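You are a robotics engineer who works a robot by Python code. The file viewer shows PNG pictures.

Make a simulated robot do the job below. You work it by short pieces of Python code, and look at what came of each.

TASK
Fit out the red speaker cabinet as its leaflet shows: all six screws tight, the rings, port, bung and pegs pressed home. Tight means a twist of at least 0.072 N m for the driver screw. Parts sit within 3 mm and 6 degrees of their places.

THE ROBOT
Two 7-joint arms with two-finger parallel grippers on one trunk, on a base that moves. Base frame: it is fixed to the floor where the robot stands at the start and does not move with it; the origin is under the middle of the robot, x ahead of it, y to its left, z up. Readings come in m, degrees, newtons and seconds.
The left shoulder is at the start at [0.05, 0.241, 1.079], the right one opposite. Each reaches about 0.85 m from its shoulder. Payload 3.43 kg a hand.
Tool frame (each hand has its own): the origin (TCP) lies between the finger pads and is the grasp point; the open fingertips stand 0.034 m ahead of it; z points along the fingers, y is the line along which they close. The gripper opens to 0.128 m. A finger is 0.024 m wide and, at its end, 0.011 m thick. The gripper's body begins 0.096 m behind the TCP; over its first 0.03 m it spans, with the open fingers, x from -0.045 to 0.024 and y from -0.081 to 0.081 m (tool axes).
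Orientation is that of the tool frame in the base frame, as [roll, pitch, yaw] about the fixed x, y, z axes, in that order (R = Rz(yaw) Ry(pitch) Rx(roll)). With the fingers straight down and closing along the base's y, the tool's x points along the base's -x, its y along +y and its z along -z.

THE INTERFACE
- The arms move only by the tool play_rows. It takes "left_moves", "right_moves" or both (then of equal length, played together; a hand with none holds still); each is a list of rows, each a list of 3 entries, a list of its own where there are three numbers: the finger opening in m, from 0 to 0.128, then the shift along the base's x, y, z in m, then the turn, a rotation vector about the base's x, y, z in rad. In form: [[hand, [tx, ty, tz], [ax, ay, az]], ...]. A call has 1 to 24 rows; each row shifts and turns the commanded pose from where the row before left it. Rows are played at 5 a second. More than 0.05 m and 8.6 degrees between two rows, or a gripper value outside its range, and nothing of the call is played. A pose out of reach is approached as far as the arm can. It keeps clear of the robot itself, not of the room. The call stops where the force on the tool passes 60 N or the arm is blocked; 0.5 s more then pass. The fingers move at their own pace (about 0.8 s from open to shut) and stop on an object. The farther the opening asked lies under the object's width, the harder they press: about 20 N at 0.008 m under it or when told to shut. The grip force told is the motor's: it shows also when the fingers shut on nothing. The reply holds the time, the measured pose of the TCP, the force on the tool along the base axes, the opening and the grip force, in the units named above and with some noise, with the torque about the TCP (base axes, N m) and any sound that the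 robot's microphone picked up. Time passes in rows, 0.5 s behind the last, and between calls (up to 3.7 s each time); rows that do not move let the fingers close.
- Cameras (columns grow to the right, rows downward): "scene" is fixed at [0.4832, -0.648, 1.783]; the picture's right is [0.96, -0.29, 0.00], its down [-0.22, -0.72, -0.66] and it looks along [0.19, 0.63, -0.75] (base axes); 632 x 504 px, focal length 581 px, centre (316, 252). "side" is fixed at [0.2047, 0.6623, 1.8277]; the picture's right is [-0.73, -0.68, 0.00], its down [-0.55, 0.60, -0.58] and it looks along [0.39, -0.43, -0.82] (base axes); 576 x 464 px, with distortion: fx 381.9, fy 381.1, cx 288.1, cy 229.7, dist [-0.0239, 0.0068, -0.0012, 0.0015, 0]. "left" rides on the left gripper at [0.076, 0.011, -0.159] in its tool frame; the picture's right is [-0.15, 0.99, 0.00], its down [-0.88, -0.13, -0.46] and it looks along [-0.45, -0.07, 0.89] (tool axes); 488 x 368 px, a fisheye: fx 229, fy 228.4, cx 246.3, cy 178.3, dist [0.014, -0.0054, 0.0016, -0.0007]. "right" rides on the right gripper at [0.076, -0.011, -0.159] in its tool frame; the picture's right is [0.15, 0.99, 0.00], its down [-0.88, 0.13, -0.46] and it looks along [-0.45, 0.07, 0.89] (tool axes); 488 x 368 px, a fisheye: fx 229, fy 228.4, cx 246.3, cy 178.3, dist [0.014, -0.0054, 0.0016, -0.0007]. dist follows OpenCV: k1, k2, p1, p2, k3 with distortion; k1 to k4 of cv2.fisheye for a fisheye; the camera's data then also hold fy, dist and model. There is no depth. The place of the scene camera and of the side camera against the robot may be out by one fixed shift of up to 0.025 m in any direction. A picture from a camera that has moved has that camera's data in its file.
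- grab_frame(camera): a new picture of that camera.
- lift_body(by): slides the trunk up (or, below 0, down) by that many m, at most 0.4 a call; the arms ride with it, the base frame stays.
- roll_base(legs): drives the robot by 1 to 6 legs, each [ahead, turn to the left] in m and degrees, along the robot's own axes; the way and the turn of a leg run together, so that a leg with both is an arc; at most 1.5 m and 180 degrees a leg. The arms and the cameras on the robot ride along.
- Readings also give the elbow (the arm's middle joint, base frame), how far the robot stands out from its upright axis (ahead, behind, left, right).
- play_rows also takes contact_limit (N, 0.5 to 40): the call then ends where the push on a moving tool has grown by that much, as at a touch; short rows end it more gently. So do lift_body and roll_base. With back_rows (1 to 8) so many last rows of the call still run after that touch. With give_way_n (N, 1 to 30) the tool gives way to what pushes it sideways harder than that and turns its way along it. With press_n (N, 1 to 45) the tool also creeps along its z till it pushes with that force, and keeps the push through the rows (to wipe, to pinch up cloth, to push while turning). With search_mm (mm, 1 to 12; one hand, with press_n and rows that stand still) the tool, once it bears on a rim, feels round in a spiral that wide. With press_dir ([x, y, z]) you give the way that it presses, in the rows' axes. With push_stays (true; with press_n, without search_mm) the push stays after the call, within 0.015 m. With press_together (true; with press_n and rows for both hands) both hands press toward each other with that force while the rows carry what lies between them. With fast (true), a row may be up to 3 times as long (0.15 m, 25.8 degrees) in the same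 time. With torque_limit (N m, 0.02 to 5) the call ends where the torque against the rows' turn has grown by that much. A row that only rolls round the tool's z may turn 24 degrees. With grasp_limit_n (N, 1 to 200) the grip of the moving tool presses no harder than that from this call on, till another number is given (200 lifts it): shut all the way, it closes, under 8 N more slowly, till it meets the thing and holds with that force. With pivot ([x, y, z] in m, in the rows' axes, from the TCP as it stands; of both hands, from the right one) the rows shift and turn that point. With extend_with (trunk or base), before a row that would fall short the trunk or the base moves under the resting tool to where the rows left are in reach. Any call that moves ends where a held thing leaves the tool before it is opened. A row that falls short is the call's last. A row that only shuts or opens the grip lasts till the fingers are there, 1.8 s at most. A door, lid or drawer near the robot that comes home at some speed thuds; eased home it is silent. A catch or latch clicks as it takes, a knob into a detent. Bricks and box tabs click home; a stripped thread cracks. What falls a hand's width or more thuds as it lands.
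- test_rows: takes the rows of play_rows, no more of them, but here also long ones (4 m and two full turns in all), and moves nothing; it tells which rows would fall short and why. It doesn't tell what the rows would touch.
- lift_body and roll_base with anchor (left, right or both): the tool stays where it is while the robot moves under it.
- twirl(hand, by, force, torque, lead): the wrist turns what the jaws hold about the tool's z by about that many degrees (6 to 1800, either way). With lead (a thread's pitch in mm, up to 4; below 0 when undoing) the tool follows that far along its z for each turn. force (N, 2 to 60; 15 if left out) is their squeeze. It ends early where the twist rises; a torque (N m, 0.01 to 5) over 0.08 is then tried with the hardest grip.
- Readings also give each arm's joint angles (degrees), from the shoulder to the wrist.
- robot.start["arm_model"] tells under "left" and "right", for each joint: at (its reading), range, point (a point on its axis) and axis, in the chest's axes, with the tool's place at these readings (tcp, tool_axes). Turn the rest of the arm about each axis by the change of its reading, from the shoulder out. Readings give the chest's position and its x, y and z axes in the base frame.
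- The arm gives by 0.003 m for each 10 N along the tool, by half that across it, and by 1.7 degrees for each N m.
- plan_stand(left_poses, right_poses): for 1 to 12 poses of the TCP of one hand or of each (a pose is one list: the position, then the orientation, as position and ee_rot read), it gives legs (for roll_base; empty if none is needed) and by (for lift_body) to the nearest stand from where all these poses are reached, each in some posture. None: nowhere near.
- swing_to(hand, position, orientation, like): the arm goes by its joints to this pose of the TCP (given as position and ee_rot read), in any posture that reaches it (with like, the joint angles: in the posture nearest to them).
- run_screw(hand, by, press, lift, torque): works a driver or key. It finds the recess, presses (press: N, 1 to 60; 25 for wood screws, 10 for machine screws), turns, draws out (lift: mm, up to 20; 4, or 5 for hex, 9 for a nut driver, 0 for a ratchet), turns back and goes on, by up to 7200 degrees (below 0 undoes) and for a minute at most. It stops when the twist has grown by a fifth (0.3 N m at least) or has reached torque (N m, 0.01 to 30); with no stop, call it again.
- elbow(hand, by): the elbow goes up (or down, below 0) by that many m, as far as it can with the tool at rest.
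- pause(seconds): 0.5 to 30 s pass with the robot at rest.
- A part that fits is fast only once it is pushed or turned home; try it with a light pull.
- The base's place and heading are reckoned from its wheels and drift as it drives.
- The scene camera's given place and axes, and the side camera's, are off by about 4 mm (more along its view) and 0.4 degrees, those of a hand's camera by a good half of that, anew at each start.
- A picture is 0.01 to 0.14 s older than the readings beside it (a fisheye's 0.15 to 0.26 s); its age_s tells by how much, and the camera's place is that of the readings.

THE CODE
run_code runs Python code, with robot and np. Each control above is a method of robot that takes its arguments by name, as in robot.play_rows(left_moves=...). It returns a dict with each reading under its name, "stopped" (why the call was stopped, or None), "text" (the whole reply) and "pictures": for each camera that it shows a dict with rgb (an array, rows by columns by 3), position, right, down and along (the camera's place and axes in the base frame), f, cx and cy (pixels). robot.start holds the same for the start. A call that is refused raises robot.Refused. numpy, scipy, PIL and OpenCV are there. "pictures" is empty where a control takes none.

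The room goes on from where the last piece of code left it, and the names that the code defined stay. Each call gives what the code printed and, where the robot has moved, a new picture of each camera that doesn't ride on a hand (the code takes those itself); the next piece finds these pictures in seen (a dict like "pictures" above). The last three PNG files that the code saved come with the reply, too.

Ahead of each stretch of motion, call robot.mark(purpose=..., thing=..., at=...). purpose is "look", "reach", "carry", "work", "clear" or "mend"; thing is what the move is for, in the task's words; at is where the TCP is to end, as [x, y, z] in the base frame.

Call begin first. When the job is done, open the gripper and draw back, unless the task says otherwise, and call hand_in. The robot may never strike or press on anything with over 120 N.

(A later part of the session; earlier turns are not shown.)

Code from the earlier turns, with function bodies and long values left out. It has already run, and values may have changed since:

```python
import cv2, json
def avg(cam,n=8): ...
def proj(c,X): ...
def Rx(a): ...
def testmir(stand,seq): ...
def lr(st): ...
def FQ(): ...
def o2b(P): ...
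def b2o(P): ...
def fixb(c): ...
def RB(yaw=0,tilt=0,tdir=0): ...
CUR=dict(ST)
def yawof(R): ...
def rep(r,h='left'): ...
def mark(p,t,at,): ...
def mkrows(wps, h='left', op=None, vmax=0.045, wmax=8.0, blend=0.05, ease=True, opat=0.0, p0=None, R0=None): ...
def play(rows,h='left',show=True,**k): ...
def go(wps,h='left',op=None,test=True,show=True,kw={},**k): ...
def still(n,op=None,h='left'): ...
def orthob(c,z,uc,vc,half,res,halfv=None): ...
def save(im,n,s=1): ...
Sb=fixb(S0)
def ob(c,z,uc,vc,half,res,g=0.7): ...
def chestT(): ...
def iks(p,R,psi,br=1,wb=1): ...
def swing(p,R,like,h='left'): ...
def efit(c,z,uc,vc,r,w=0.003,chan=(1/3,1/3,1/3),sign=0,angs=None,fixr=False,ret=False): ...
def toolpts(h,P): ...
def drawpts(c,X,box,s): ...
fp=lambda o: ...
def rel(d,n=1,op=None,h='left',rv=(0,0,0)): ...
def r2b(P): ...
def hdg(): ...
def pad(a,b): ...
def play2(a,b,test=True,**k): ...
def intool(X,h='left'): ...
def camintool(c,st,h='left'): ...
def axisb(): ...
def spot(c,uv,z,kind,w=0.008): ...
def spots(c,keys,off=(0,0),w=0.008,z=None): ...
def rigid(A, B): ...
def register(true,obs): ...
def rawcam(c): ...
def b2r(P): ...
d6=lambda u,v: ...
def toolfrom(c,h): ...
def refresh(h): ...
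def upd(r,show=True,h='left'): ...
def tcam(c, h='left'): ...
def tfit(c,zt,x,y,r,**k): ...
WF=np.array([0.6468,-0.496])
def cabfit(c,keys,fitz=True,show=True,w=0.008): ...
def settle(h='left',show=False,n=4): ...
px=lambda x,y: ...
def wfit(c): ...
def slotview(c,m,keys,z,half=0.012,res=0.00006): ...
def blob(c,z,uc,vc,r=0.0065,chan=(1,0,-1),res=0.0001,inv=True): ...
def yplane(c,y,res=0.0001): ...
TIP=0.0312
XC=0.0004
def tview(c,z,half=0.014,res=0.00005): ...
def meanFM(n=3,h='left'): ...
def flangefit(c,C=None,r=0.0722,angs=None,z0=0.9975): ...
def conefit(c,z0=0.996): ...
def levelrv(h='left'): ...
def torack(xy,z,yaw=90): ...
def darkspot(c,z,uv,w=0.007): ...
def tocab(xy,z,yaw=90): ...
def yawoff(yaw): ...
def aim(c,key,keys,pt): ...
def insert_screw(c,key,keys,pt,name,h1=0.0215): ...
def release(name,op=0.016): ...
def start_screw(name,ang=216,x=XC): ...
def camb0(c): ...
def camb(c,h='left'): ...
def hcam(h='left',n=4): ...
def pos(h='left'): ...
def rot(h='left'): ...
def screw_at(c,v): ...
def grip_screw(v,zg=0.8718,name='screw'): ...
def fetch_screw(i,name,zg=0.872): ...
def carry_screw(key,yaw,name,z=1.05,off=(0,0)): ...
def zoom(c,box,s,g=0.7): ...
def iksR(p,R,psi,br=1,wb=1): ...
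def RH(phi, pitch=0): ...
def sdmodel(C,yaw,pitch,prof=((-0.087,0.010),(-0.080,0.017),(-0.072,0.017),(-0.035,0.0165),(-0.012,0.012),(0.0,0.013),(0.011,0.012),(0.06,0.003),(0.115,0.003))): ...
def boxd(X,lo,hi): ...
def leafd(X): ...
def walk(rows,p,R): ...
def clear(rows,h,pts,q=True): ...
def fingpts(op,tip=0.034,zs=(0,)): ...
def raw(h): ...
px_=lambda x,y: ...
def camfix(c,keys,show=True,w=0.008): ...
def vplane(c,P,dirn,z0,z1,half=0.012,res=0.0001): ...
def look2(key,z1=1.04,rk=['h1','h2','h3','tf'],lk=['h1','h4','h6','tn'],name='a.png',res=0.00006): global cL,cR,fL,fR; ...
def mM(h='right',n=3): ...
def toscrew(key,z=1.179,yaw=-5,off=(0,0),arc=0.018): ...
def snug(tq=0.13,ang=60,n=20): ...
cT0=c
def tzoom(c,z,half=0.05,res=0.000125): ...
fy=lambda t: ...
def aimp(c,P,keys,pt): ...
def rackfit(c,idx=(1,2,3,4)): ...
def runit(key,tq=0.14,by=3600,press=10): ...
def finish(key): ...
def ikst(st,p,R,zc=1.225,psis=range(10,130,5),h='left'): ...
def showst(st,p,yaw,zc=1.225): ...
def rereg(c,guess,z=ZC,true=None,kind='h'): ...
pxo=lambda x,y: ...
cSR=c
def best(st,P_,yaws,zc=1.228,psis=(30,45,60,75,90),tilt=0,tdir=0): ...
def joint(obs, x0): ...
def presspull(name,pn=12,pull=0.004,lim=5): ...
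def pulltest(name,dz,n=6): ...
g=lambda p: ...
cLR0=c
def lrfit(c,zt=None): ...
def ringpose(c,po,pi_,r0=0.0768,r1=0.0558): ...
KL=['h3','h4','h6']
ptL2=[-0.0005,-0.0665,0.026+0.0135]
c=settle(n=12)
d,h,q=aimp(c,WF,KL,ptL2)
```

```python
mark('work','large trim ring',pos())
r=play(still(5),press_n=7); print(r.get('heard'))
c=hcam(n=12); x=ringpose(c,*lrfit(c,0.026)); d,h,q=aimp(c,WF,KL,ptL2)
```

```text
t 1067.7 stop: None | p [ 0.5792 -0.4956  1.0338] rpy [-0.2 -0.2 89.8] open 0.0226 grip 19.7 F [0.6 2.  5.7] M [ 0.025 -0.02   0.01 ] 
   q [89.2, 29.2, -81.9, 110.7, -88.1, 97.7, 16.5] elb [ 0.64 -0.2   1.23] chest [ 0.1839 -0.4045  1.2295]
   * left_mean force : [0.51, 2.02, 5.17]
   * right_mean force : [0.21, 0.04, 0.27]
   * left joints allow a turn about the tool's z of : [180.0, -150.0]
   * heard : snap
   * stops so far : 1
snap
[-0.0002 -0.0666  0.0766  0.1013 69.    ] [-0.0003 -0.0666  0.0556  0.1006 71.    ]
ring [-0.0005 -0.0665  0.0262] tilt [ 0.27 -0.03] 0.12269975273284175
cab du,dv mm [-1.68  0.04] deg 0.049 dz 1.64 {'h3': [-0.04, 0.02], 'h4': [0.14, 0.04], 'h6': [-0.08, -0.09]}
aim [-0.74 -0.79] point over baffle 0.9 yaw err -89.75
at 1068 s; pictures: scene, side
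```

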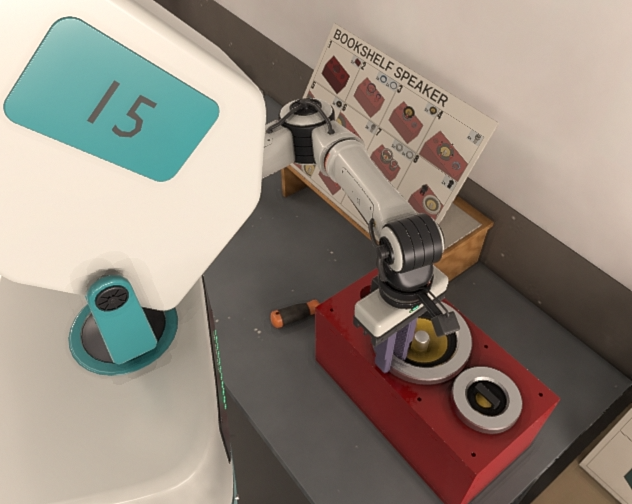

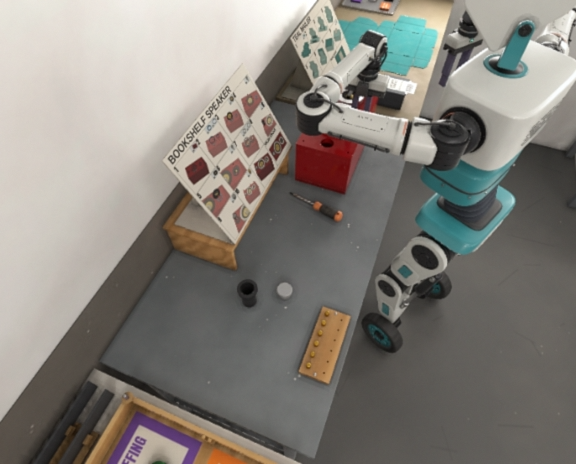

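```python
r=pulltest('large trim ring',0.0019,3)
F=CUR['left_mean force'][2]
if F>-2.0 and 'heard' not in r:
    r=pulltest('large trim ring',(F+2.4)*0.0003,3)
c=hcam(n=12); x=ringpose(c,*lrfit(c,0.026)); d,h,q=aimp(c,WF,KL,ptL2)
```

```text
t 1069.1 stop: None | p [ 0.5793 -0.4956  1.0338] rpy [-0.2 -0.2 89.8] open 0.0226 grip 20.0 F [1.7 1.6 3.2] M [-0.014 -0.037  0.   ] 
   q [89.2, 29.2, -81.9, 110.7, -88.1, 97.8, 16.5] elb [ 0.64 -0.2   1.23] chest [ 0.184  -0.4045  1.2295]
   * left_mean force : [1.03, 2.37, 2.91]
   * right_mean force : [0.24, 0.03, -0.36]
   * left joints allow a turn about the tool's z of : [180.0, -150.0]
   * stops so far : 1
pull F [1.03, 2.37, 2.91]
t 1070.5 stop: None | p [ 0.5792 -0.4957  1.0338] rpy [-0.2 -0.2 89.8] open 0.0226 grip 20.3 F [ 1.6  2.1 -1.7] M [-0.059 -0.042  0.01 ] 
   q [89.2, 29.1, -81.9, 110.7, -88.1, 97.8, 16.6] elb [ 0.65 -0.2   1.23] chest [ 0.1844 -0.4047  1.2295]
   * left_mean force : [0.99, 2.58, -2.02]
   * right_mean force : [-0.21, -0.02, 0.13]
   * left joints allow a turn about the tool's z of : [180.0, -150.0]
   * stops so far : 1
pull F [0.99, 2.58, -2.02]
[-0.0002 -0.0666  0.0766  0.0971 68.    ] [-0.0003 -0.0666  0.0556  0.0995 71.    ]
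ring [-0.0005 -0.0665  0.0261] tilt [ 0.33 -0.03] 0.1233862932093488
cab du,dv mm [-1.89 -0.13] deg 0.098 dz 1.79 {'h3': [-0.01, 0.04], 'h4': [0.1, -0.04], 'h6': [-0.1, -0.02]}
aim [-0.97 -0.9 ] point over baffle 0.7 yaw err -89.7
at 1071 s; pictures: scene, side
```

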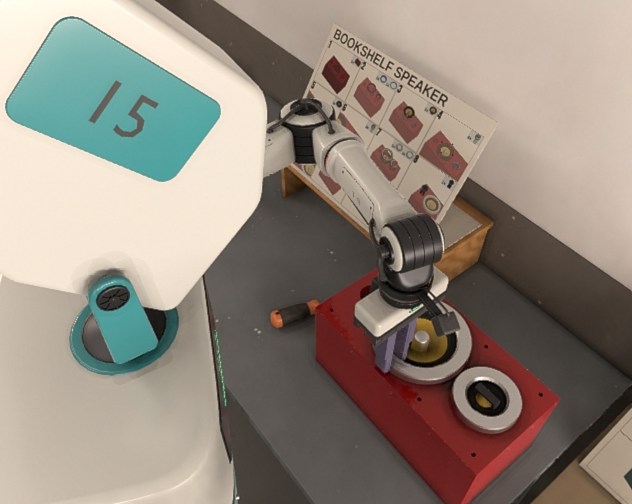

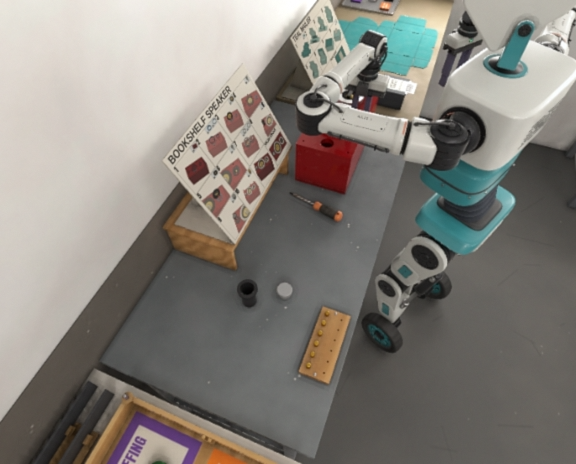

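```python
mark('clear','large trim ring',pos()+[0,0,0.04])
r=play(rel((0,0.0004,-0.0003),1)+still(2,op=0.031),show=False); print(r.get('heard'))
PTs=np.array([0.695,0.139]); p=pos()
wps=[((p[0],p[1],1.075),None),((0.61,-0.27,1.075),RB(90)),((0.66,0.02,1.01),RB(90)),((0.692,0.132,0.98),RB(90)),((*PTs,0.948),RB(90))]
mark('reach','port',(*PTs,0.925))
r=go(wps,op=0.07,opat=1.0,blend=0.05); print(r.get('heard'))
c=settle(n=12); save(c['rgb'],'a.png',2)
fo=efit(c,0.898,*PTs,0.0275,w=0.004,sign=1); print(fo); save(ob(c,0.898,*PTs,0.05,0.000125,g=0.5),'b.png')
```

```text
None
t 1075.7 stop: None | p [0.6954 0.14   0.9475] rpy [-0.  -0.1 89.7] open 0.07 grip 0.0 F [ 0.4 -0.9 -0.2] M [-0.016 -0.015  0.02 ] 
   q [81.7, 106.0, -93.4, 76.7, -85.2, 79.4, -94.9] elb [0.4  0.1  1.24] chest [ 0.1852 -0.4062  1.2287]
   * left joints allow a turn about the tool's z of : [70.0, -260.0]
   * stops so far : 1
None
[ 0.6901  0.1371  0.0247  0.8491 81.    ]
at 1076 s; pictures: scene, side, a.png, b.png
```

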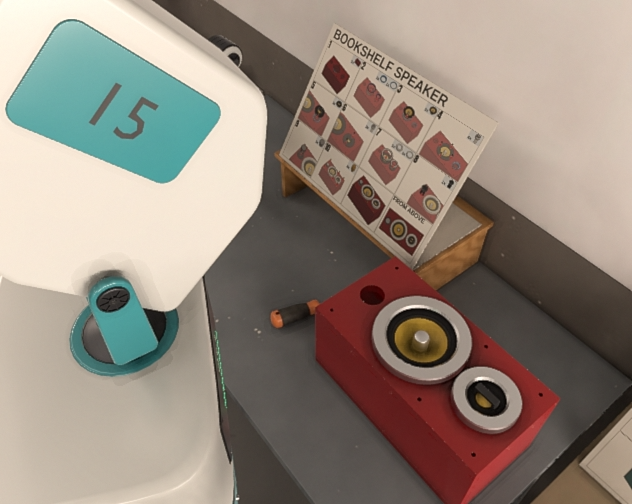

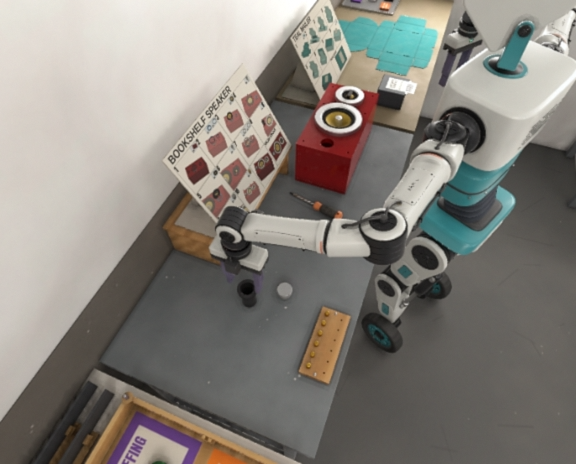

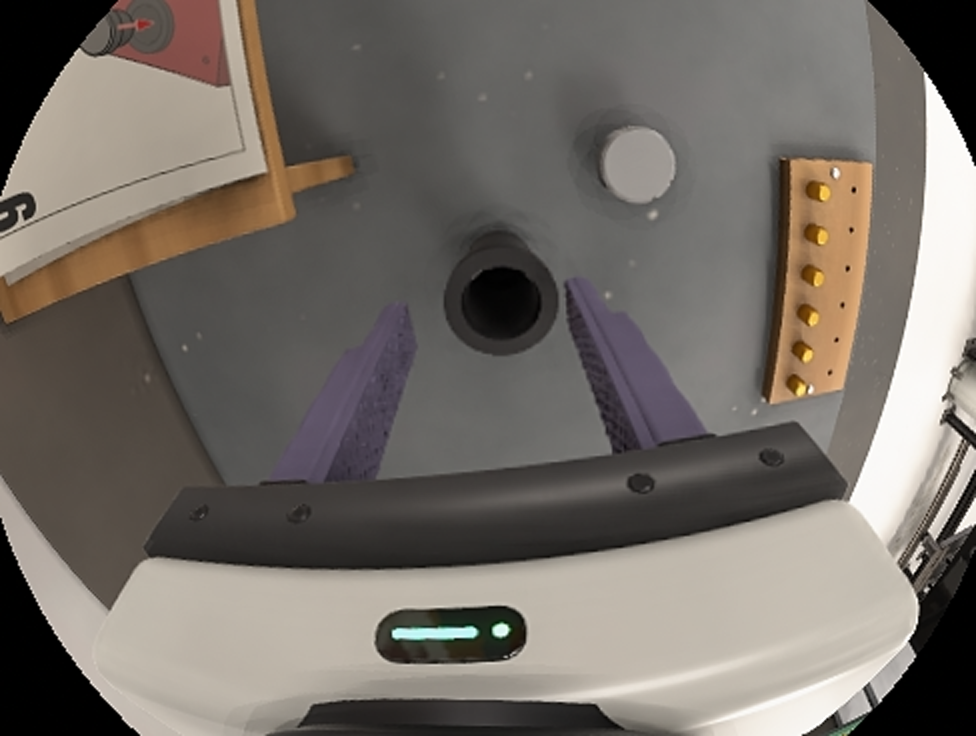

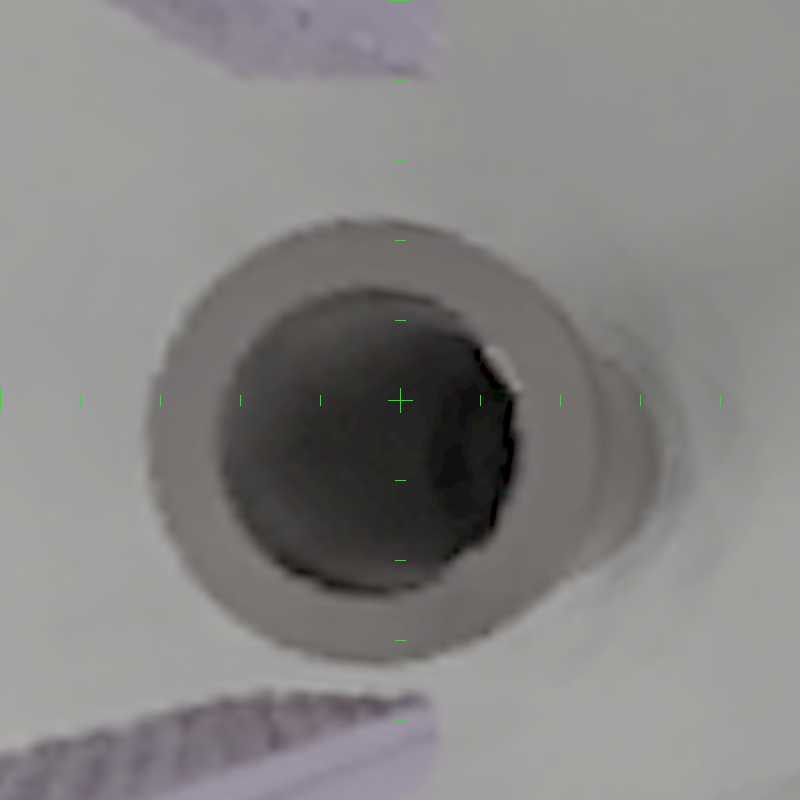

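```python
fo=efit(c,0.898,0.690,0.1422,0.028,w=0.002,sign=1,angs=np.r_[np.arange(-50,210,3)]); fi=efit(c,0.898,0.690,0.1422,0.019,w=0.002,sign=1,angs=np.arange(0,180,3)); print(fo,fi)
def vpl2(c,P,z0,z1,half=0.04,res=0.0002,g=0.5):
    dv=np.array(P)-c['position'][:2]; dv/=np.linalg.norm(dv); dirn=(dv[1],-dv[0])
    s=np.arange(-half,half,res); zs=np.arange(z1,z0,-res); zz,ss=np.meshgrid(zs,s,indexing='ij')
    X=np.c_[P[0]+dirn[0]*ss.ravel(),P[1]+dirn[1]*ss.ravel(),zz.ravel()]
    p=proj(c,X).reshape(len(zs),len(s),2).astype(np.float32)
    im=cv2.remap(c['rgb'],p[...,0],p[...,1],cv2.INTER_CUBIC); im=cv2.convertScaleAbs((im/255.)**g*255); im=cv2.normalize(im,None,0,255,cv2.NORM_MINMAX)
    for z in np.arange(np.ceil(z0*100)/100,z1,0.01):
        y=int(round((z1-z)/res)); cv2.line(im,(0,y),(15,y),(0,255,0),1); cv2.putText(im,'%.2f'%z,(16,y+4),0,0.35,(0,255,0))
    return im
Dn=fixb(avg('side',16))
save(np.hstack([vpl2(Sb,(0.694,0.139),0.79,0.94),vpl2(Dn,(0.695,0.14),0.79,0.94),vpl2(cSR,(0.695,0.139),0.79,0.94)]),'a.png')
save(np.hstack([vpl2(Sb,(0.609,0.085),0.79,0.89),vpl2(cLR0,(0.609,0.085),0.79,0.89),vpl2(cT0,(0.609,0.085),0.79,0.89),vpl2(cT0,(0.695,0.139),0.83,0.93)[:500]]),'b.png')
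```

```text
[ 0.6898  0.1426  0.0281  0.0965 87.    ] [ 0.6897  0.1424  0.0195  0.0547 60.    ]
at 1076 s; pictures: a.png, b.png
```

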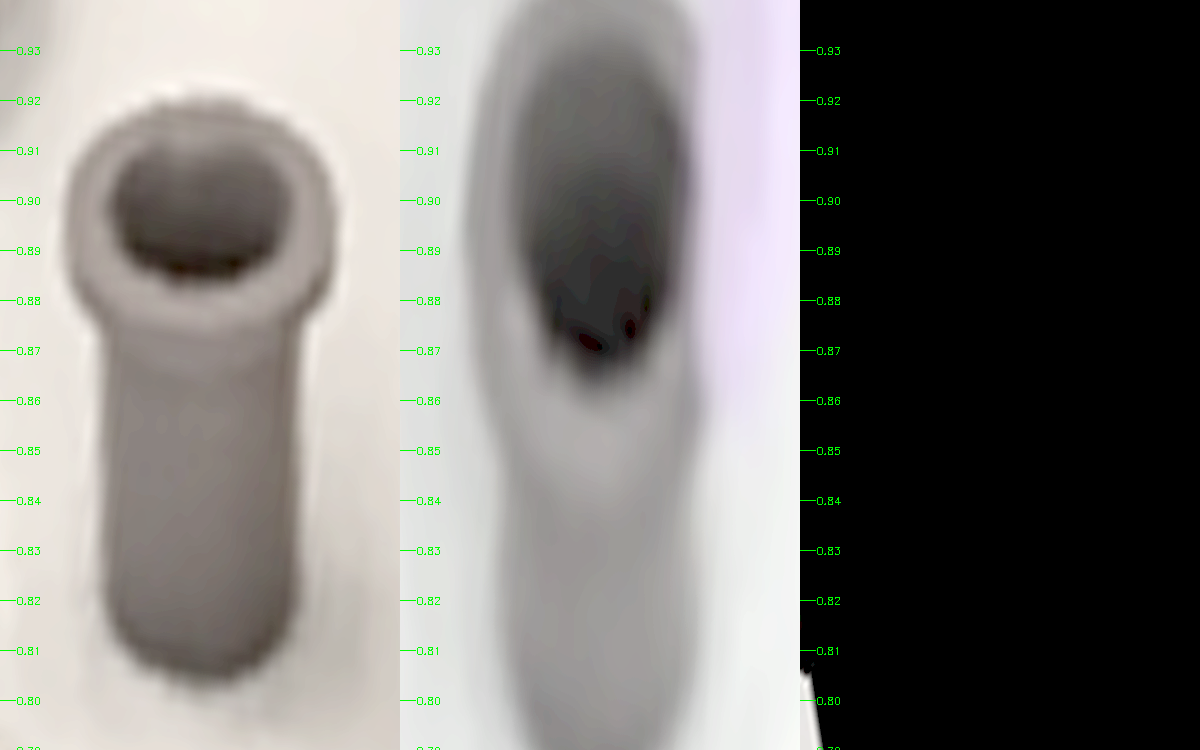

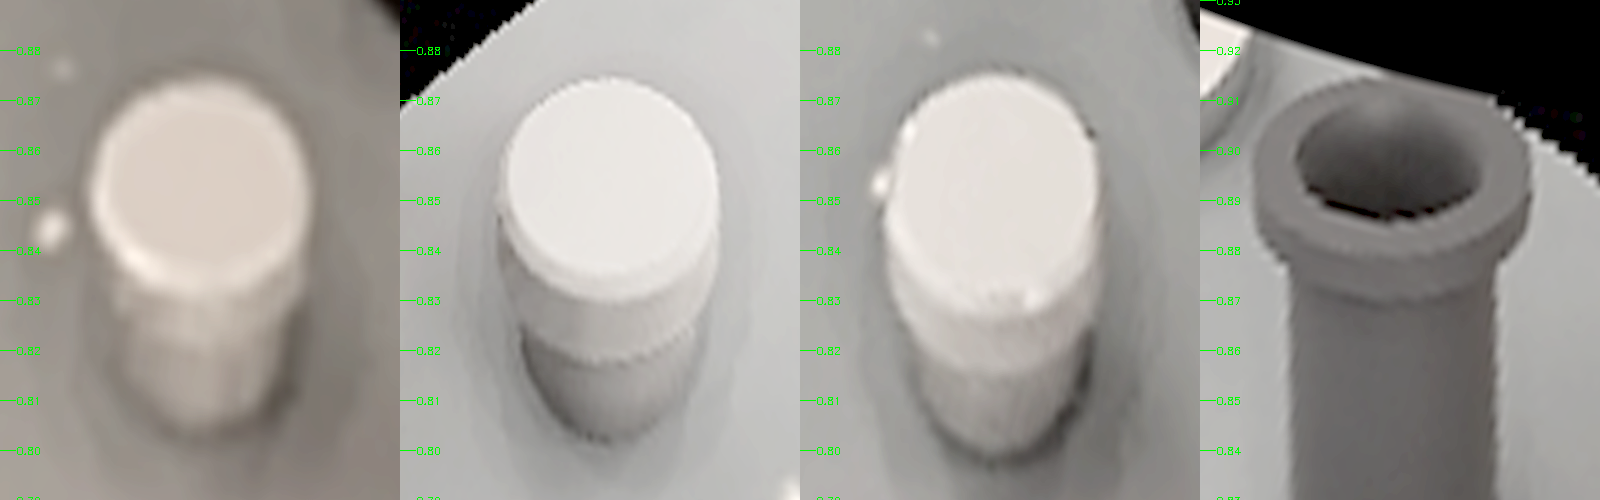

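```python
print(pos(), yawof(rot()) if callable(yawof) else None)
```

```text
[0.6955 0.1398 0.9475] [ 0.0376 -0.0848 89.6734]
at 1076 s; pictures: none, as the robot has not moved
```

```python
c=hcam('left',4)
save('a.png',cv2.resize(c['rgb'].astype(np.uint8),None,fx=2.4,fy=2.4,interpolation=cv2.INTER_CUBIC)) if False else None
```

```text
at 1076 s; pictures: none, as the robot has not moved
```

```python
c=hcam('left',4)
save(zoom(c,(0,0,488,368),2.2),'a.png')
save(ob(c,0.898,0.6898,0.1425,0.05,0.000125),'b.png')
sc=fixb(avg('scene')); save(zoom(sc,(0,0,632,504),1.8),'c.png')
print(efit(c,0.898,0.6898,0.1425,0.028), efit(c,0.898,0.6898,0.1425,0.0195))
```

```text
[ 0.6898  0.1426  0.0281  0.1332 89.    ] [ 0.6898  0.143   0.0192  0.2488 90.    ]
at 1076 s; pictures: a.png, b.png, c.png
```

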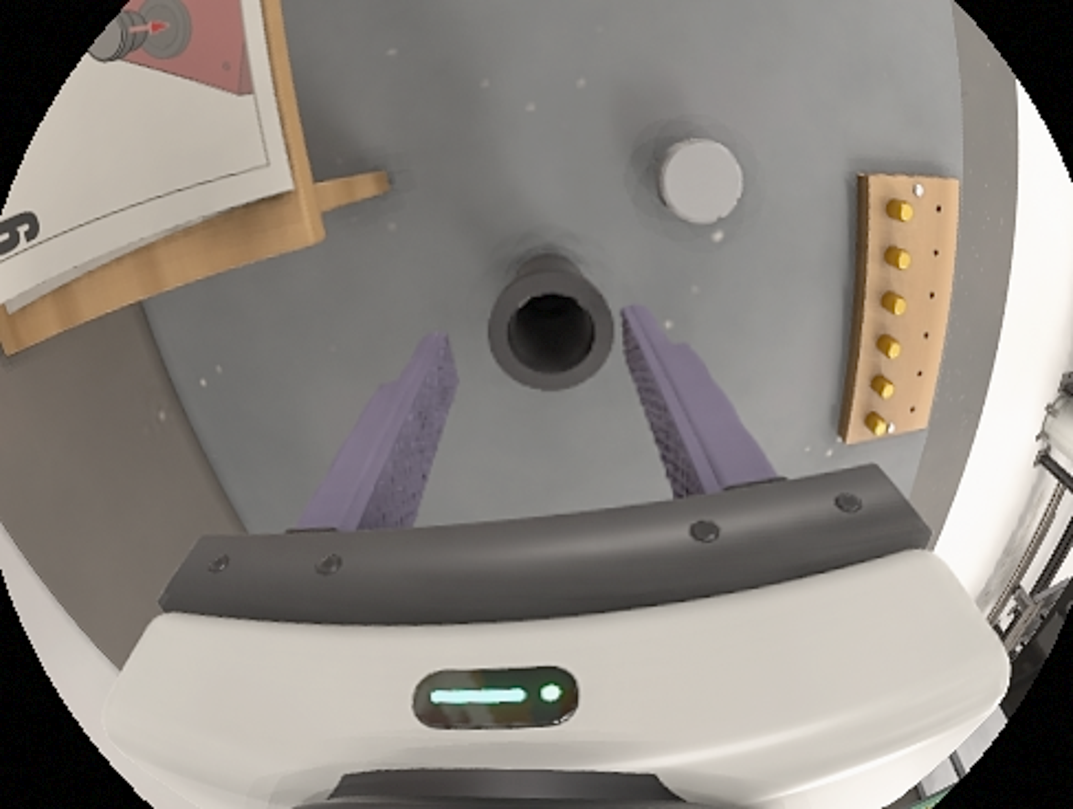

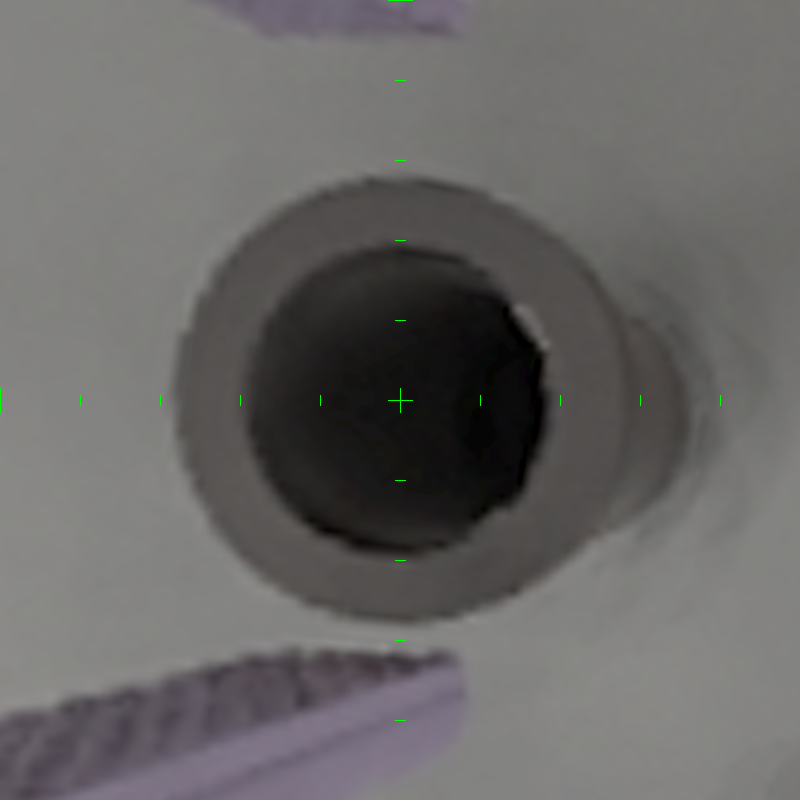

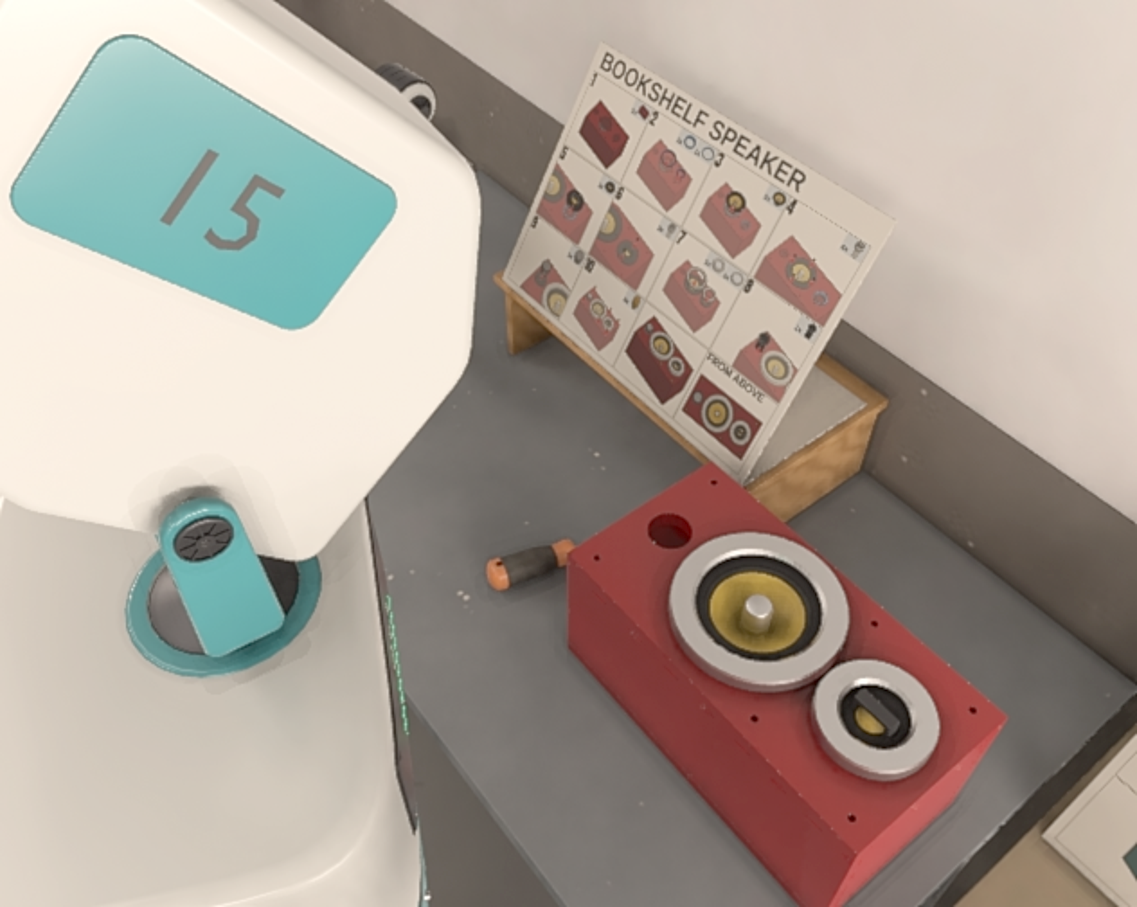

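```python
cP0=c
T=np.array([0.6898,0.1429,0.9225]); mark('reach','port',T)
r=go([(np.r_[T[:2],0.937],RB(90)),(T,RB(90))],vmax=0.012,blend=0.006,kw=dict(contact_limit=3))
c=settle()
cP1=c
for z in (0.894,0.896,0.898,0.900,0.902):
    print(z,efit(cP0,z,0.6898,0.1425,0.028),efit(c,z,0.6898,0.1425,0.028,angs=np.r_[np.arange(50,135,4),np.arange(230,310,4)]), efit(c,z,0.6898,0.1425,0.0192))
save(zoom(c,(130,60,380,260),4),'a.png'); save(ob(c,0.898,0.6898,0.1425,0.05,0.000125),'b.png')
```

```text
t 1077.8 stop: None | p [0.6907 0.1417 0.9229] rpy [ 0.1 -0.  90.3] open 0.07 grip 0.0 F [ 0.1 -1.  -0.5] M [0.026 0.012 0.   ] 
   q [82.1, 106.1, -98.2, 76.6, -84.2, 75.2, -95.0] elb [0.4  0.09 1.24] chest [ 0.185  -0.4054  1.2273]
   * left joints allow a turn about the tool's z of : [70.0, -260.0]
   * stops so far : 1
0.894 [ 0.6899  0.1441  0.0286  0.1478 89.    ] [ 0.6912  0.1444  0.0288  0.1526 41.    ] [ 0.6912  0.1446  0.0199  0.1495 90.    ]
0.896 [ 0.6899  0.1434  0.0283  0.1406 89.    ] [ 0.6911  0.1436  0.0285  0.1425 41.    ] [ 0.6911  0.1438  0.0197  0.1405 90.    ]
0.898 [ 0.6898  0.1426  0.0281  0.1332 89.    ] [ 0.691   0.1428  0.0282  0.1437 41.    ] [ 0.6909  0.143   0.0195  0.1461 90.    ]
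0.9 [ 0.6897  0.1419  0.0278  0.1442 89.    ] [ 0.6908  0.142   0.0279  0.1391 41.    ] [ 0.6908  0.1422  0.0193  0.147  90.    ]
0.902 [ 0.6896  0.1412  0.0275  0.1429 89.    ] [ 0.6906  0.1411  0.0276  0.1491 41.    ] [ 0.6906  0.1413  0.019   0.1446 90.    ]
at 1078 s; pictures: scene, side, a.png, b.png
```

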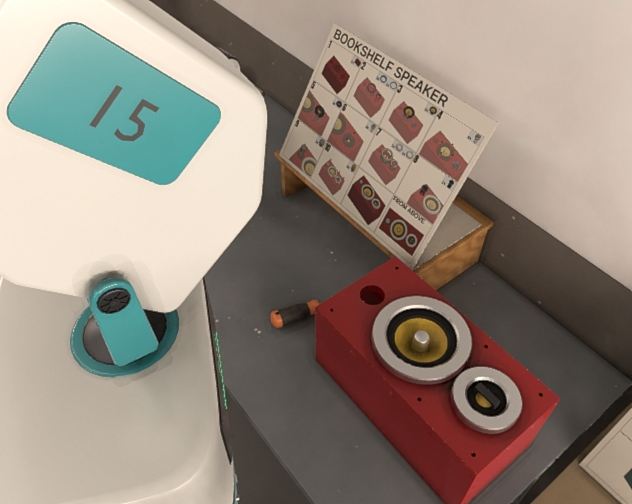

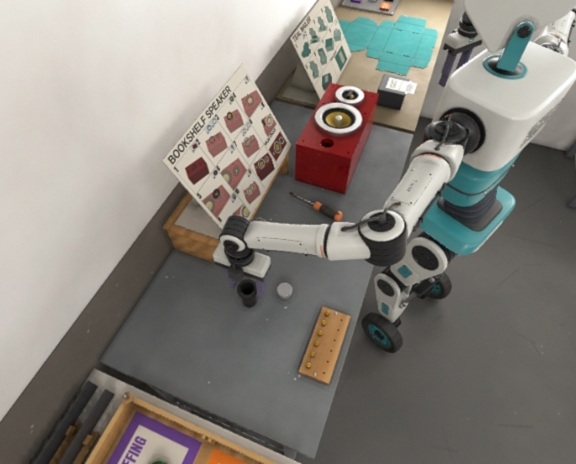

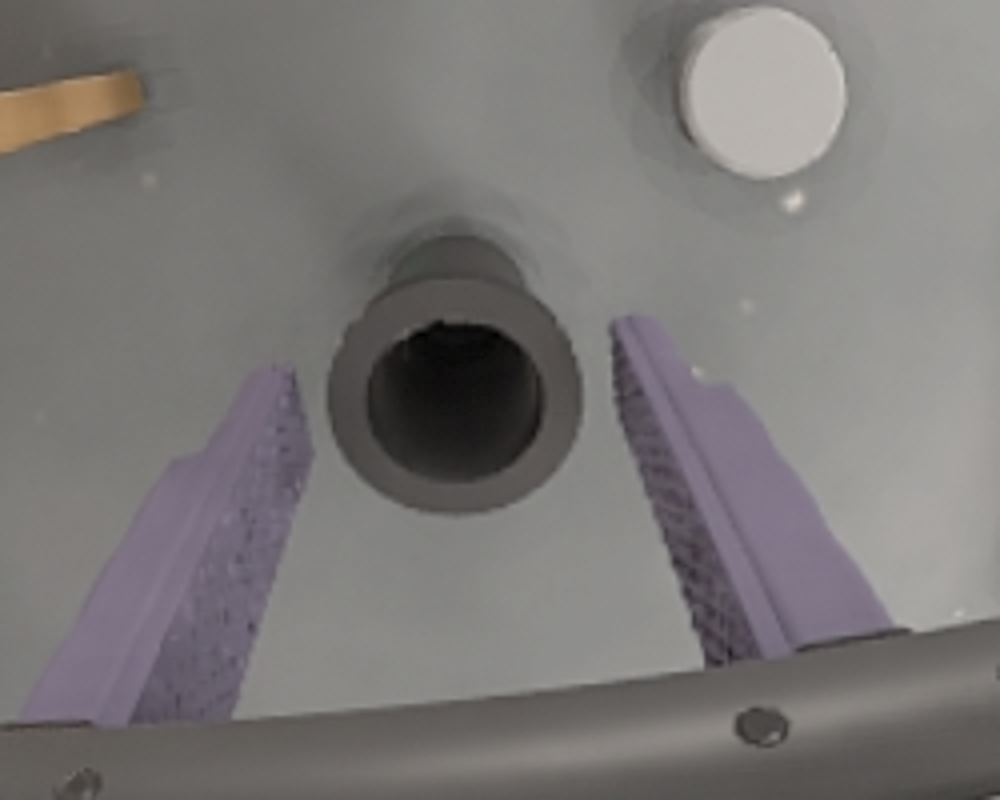

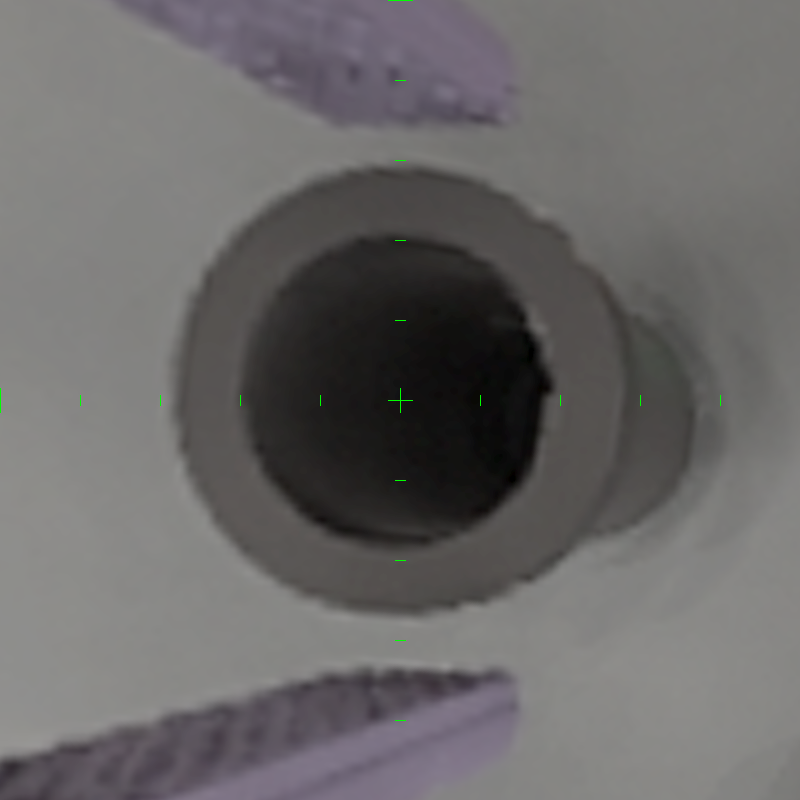

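```python
mark('reach','port',pos()+[0.0007,0.001,0])
r=play(rel((0.0007,0.001,0),1,op=0.061)+still(3,op=0.044))
c=settle(); cP2=c
for zt in (0.021,0.023,0.025):
    print(zt,tfit(c,zt,0,0,0.0193),tfit(c,zt,0,0,0.028,angs=np.r_[np.arange(-40,41,4),np.arange(140,221,4)]))
save(zoom(c,(130,60,380,260),4),'a.png')
```

```text
t 1079.4 stop: None | p [0.6906 0.1426 0.9223] rpy [ 0.1 -0.  90.3] open 0.0546 grip 19.7 F [ 0.2  1.1 -0.4] M [ 0.03   0.053 -0.01 ] 
   q [82.1, 106.0, -98.2, 76.3, -84.1, 75.3, -95.1] elb [0.4  0.1  1.23] chest [ 0.1849 -0.4054  1.2273]
   * left_mean force : [0.25, -0.27, 0.11]
   * right_mean force : [-0.18, -0.14, -0.2]
   * left joints allow a turn about the tool's z of : [70.0, -260.0]
   * stops so far : 1
0.021 [ 0.0013  0.0001  0.0188  0.2537 90.    ] [ 0.0016  0.0001  0.0275  0.1254 41.    ]
0.023 [ 0.0005 -0.      0.0191  0.2533 90.    ] [ 0.0008 -0.0001  0.0278  0.1577 41.    ]
0.025 [-0.0004 -0.0002  0.0193  0.255  90.    ] [-0.     -0.0002  0.0282  0.133  41.    ]
at 1080 s; pictures: scene, side, a.png
```

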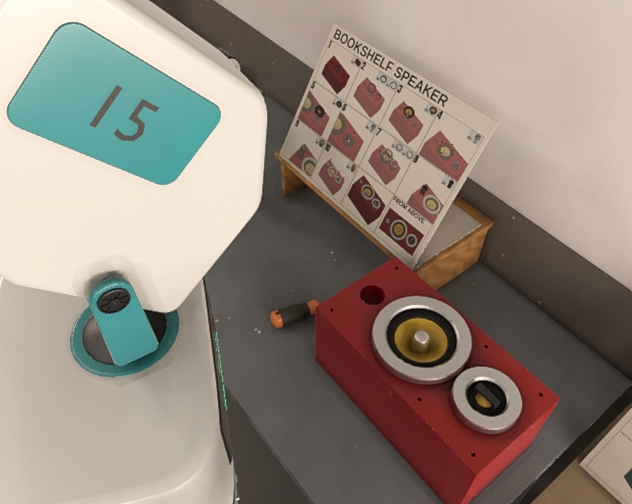

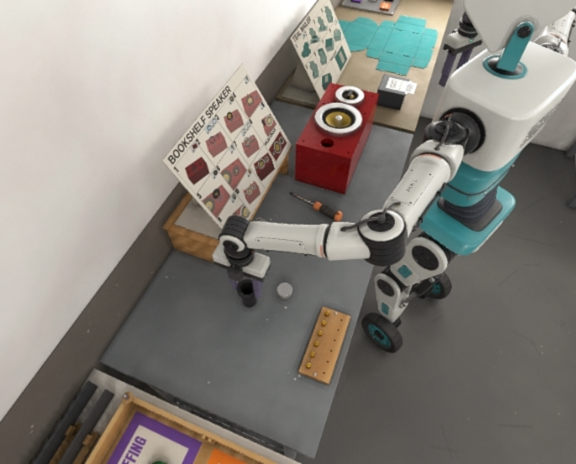

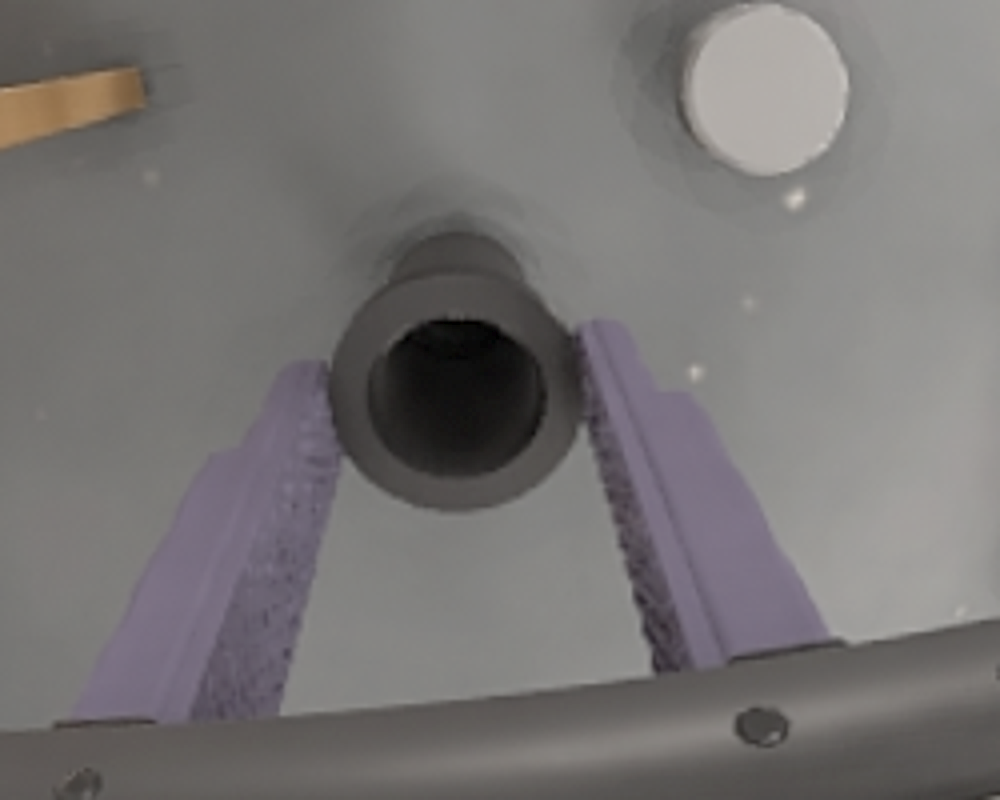

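```python
PORTPTS=np.array([[0.0205*np.cos(a),0.0205*np.sin(a),0.100] for a in np.linspace(0,2*np.pi,12)])
wps=[((0.688,0.142,0.965),RB(90)),((0.635,0.07,1.06),RB(90)),((0.625,-0.24,1.13),RB(90)),((0.6468,-0.3801,1.125),RB(90)),((0.6468,-0.3801,1.108),RB(90))]
rows=mkrows(wps,vmax=0.04)
print(len(rows)); clear(rows,'left',PORTPTS); print(robot.test_rows(left_moves=rows[:24])['text'])
```

```text
18
Traceback (most recent call last):
  File "code200", line 4, in <module>
    print(len(rows)); clear(rows,'left',PORTPTS); print(robot.test_rows(left_moves=rows[:24])['text'])
                      ~~~~~^^^^^^^^^^^^^^^^^^^^^
  File "code95", line 17, in clear
    qq=(iks if h=='left' else iksR)(p,R,88)
  File "code22", line 9, in iks
    for b,w,q,el in ik(A.T@(b2o(p)-c),A.T@(FQ()*R).as_matrix(),np.radians(psi)):
                    ~~^^^^^^^^^^^^^^^^^^^^^^^^^^^^^^^^^^^^^^^^^^^^^^^^^^^^^^^^^
  File "code15", line 12, in ik
    q4=np.interp(-d,-_d4,_q4); w0=E0+Ry(-q4)@F0; n0=w0/d; e0=E0-n0*(E0@n0); e0/=np.linalg.norm(e0)
                                     ~~~~~~~^~~
ValueError: matmul: Input operand 1 does not have enough dimensions (has 0, gufunc core with signature (n?,k),(k,m?)->(n?,m?) requires 1)
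at 1080 s; pictures: none, as the robot has not moved
```

```python
F0=np.array([-0.02,0,-0.30])
print(len(rows)); clear(rows,'left',PORTPTS); print(robot.test_rows(left_moves=rows[:24])['text'])
```

```text
18
0 [0.691 0.143 0.922] cab body 0.405 obj 0.464 | leaf 0.062 0.159 [-73.  73.  67.  76. -93.  83. -95.]
1 [0.689 0.142 0.944] cab body 0.410 obj 0.464 | leaf 0.068 0.142 [-80.  72.  75.  77. -92.  85. -95.]
2 [0.68  0.131 0.979] cab body 0.411 obj 0.453 | leaf 0.079 0.116 [-91.  70.  88.  82. -89.  88. -92.]
3 [0.665 0.11  1.007] cab body 0.402 obj 0.432 | leaf 0.089 0.101 [-97.  67.  97.  90. -87.  90. -88.]
4 [0.649 0.088 1.035] cab body 0.396 obj 0.409 | leaf 0.103 0.099 [-102.   64.  104.   97.  -84.   92.  -84.]
5 [0.638 0.059 1.057] cab body 0.384 obj 0.380 | leaf 0.121 0.106 [-106.   62.  110.  103.  -81.   94.  -78.]
6 [0.633 0.023 1.071] cab body 0.364 obj 0.344 | leaf 0.132 0.111 [-109.   62.  115.  109.  -79.   95.  -72.]
7 [ 0.632 -0.015  1.079] cab body 0.331 obj 0.306 | leaf 0.137 0.114 [-112.   64.  120.  114.  -77.   96.  -64.]
8 [ 0.631 -0.053  1.088] cab body 0.296 obj 0.269 | leaf 0.143 0.117 [-116.   66.  127.  118.  -75.   96.  -57.]
9 [ 0.63  -0.091  1.096] cab body 0.261 obj 0.231 | leaf 0.148 0.121 [-123.   70.  136.  121.  -73.   97.  -49.]
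10 [ 0.629 -0.128  1.105] cab body 0.228 obj 0.193 | leaf 0.153 0.125 [-134.   73.  150.  123.  -71.   97.  -41.]
11 [ 0.627 -0.166  1.113] cab body 0.196 obj 0.157 | leaf 0.159 0.130 [-154.   76.  172.  124.  -69.   98.  -33.]
12 [ 0.626 -0.204  1.122] cab body 0.168 obj 0.121 | leaf 0.164 0.135 [ 176.   77. -156.  124.  -68.   99.  -26.]
13 [ 0.627 -0.242  1.127] cab body 0.142 obj 0.086 | leaf 0.165 0.137 [ 148.   74. -126.  123.  -67.   99.  -19.]
14 [ 0.631 -0.281  1.128] cab body 0.119 obj 0.055 | leaf 0.163 0.134 [ 130.   68. -108.  121.  -68.   99.  -13.]
15 [ 0.637 -0.319  1.127] cab body 0.104 obj 0.035 | leaf 0.157 0.128 [120.  62. -98. 117. -69. 100.  -9.]
16 [ 0.643 -0.357  1.126] cab body 0.100 obj 0.034 | leaf 0.151 0.122 [114.  55. -93. 113. -71. 100.  -5.]
17 [ 0.647 -0.38   1.12 ] cab body 0.094 obj 0.028 | leaf 0.145 0.117 [111.  51. -91. 111. -72.  99.  -4.]
18 [ 0.647 -0.38   1.108] cab body 0.082 obj 0.016 | leaf 0.140 0.111 [109.  51. -91. 111. -74.  98.  -4.]
every row is in reach
at 1080 s; pictures: scene, side
```

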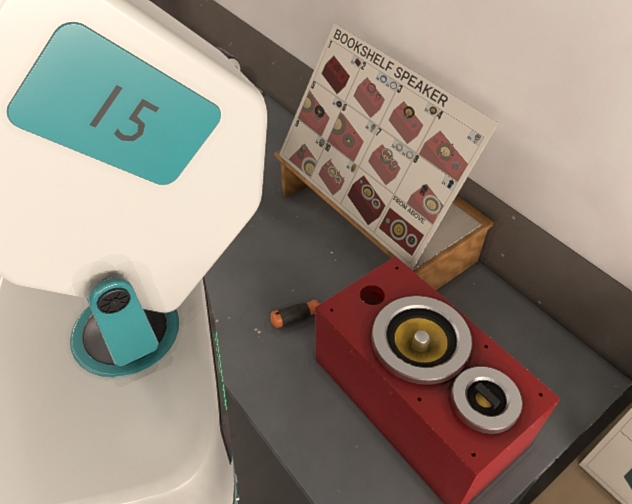

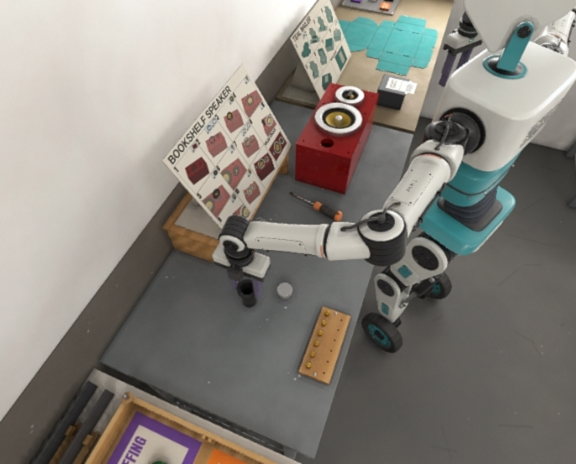

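```python
mark('carry','port',wps[-1][0])
r=go(wps,vmax=0.04)
c=settle(show=True); cP3=c
save(zoom(c,(0,0,488,368),2.2),'a.png')
save(zoom(c,(130,60,380,260),4),'b.png')
for zt in (0.023,0.025):
    print(zt,tfit(c,zt,0,0,0.0193),tfit(c,zt,0,0,0.028,angs=np.r_[np.arange(-40,41,4),np.arange(140,221,4)]))
```

```text
t 1084.0 stop: None | p [ 0.6474 -0.3784  1.1079] rpy [ 0.  -0.1 89.7] open 0.0546 grip 20.4 F [ 0.6 -0.6 -0.3] M [ 0.004  0.009 -0.03 ] 
   q [99.4, 50.7, -79.4, 111.8, -77.5, 104.3, -1.9] elb [ 0.62 -0.09  1.27] chest [ 0.1852 -0.4048  1.2287]
   * left joints allow a turn about the tool's z of : [170.0, -170.0]
   * stops so far : 1
t 1084.5 stop: None | p [ 0.6471 -0.3784  1.1081] rpy [ 0.1 -0.1 89.7] open 0.0546 grip 19.8 F [ 0.6 -0.4  0.6] M [0.011 0.028 0.01 ] 
   q [99.5, 50.6, -79.4, 111.8, -77.5, 104.3, -1.8] elb [ 0.62 -0.09  1.27] chest [ 0.1853 -0.4049  1.2287]
   * left_mean force : [-0.44, -0.07, -0.28]
   * right_mean force : [-0.21, 0.05, 0.52]
   * stops so far : 1
0.023 [ 0.0009  0.0001  0.0193  0.2932 87.    ] [ 0.0009  0.0002  0.0277  0.1393 40.    ]
0.025 [ 0.0001 -0.      0.0195  0.2959 87.    ] [ 0.0001  0.0001  0.028   0.1431 40.    ]
at 1084 s; pictures: scene, side, a.png, b.png
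```

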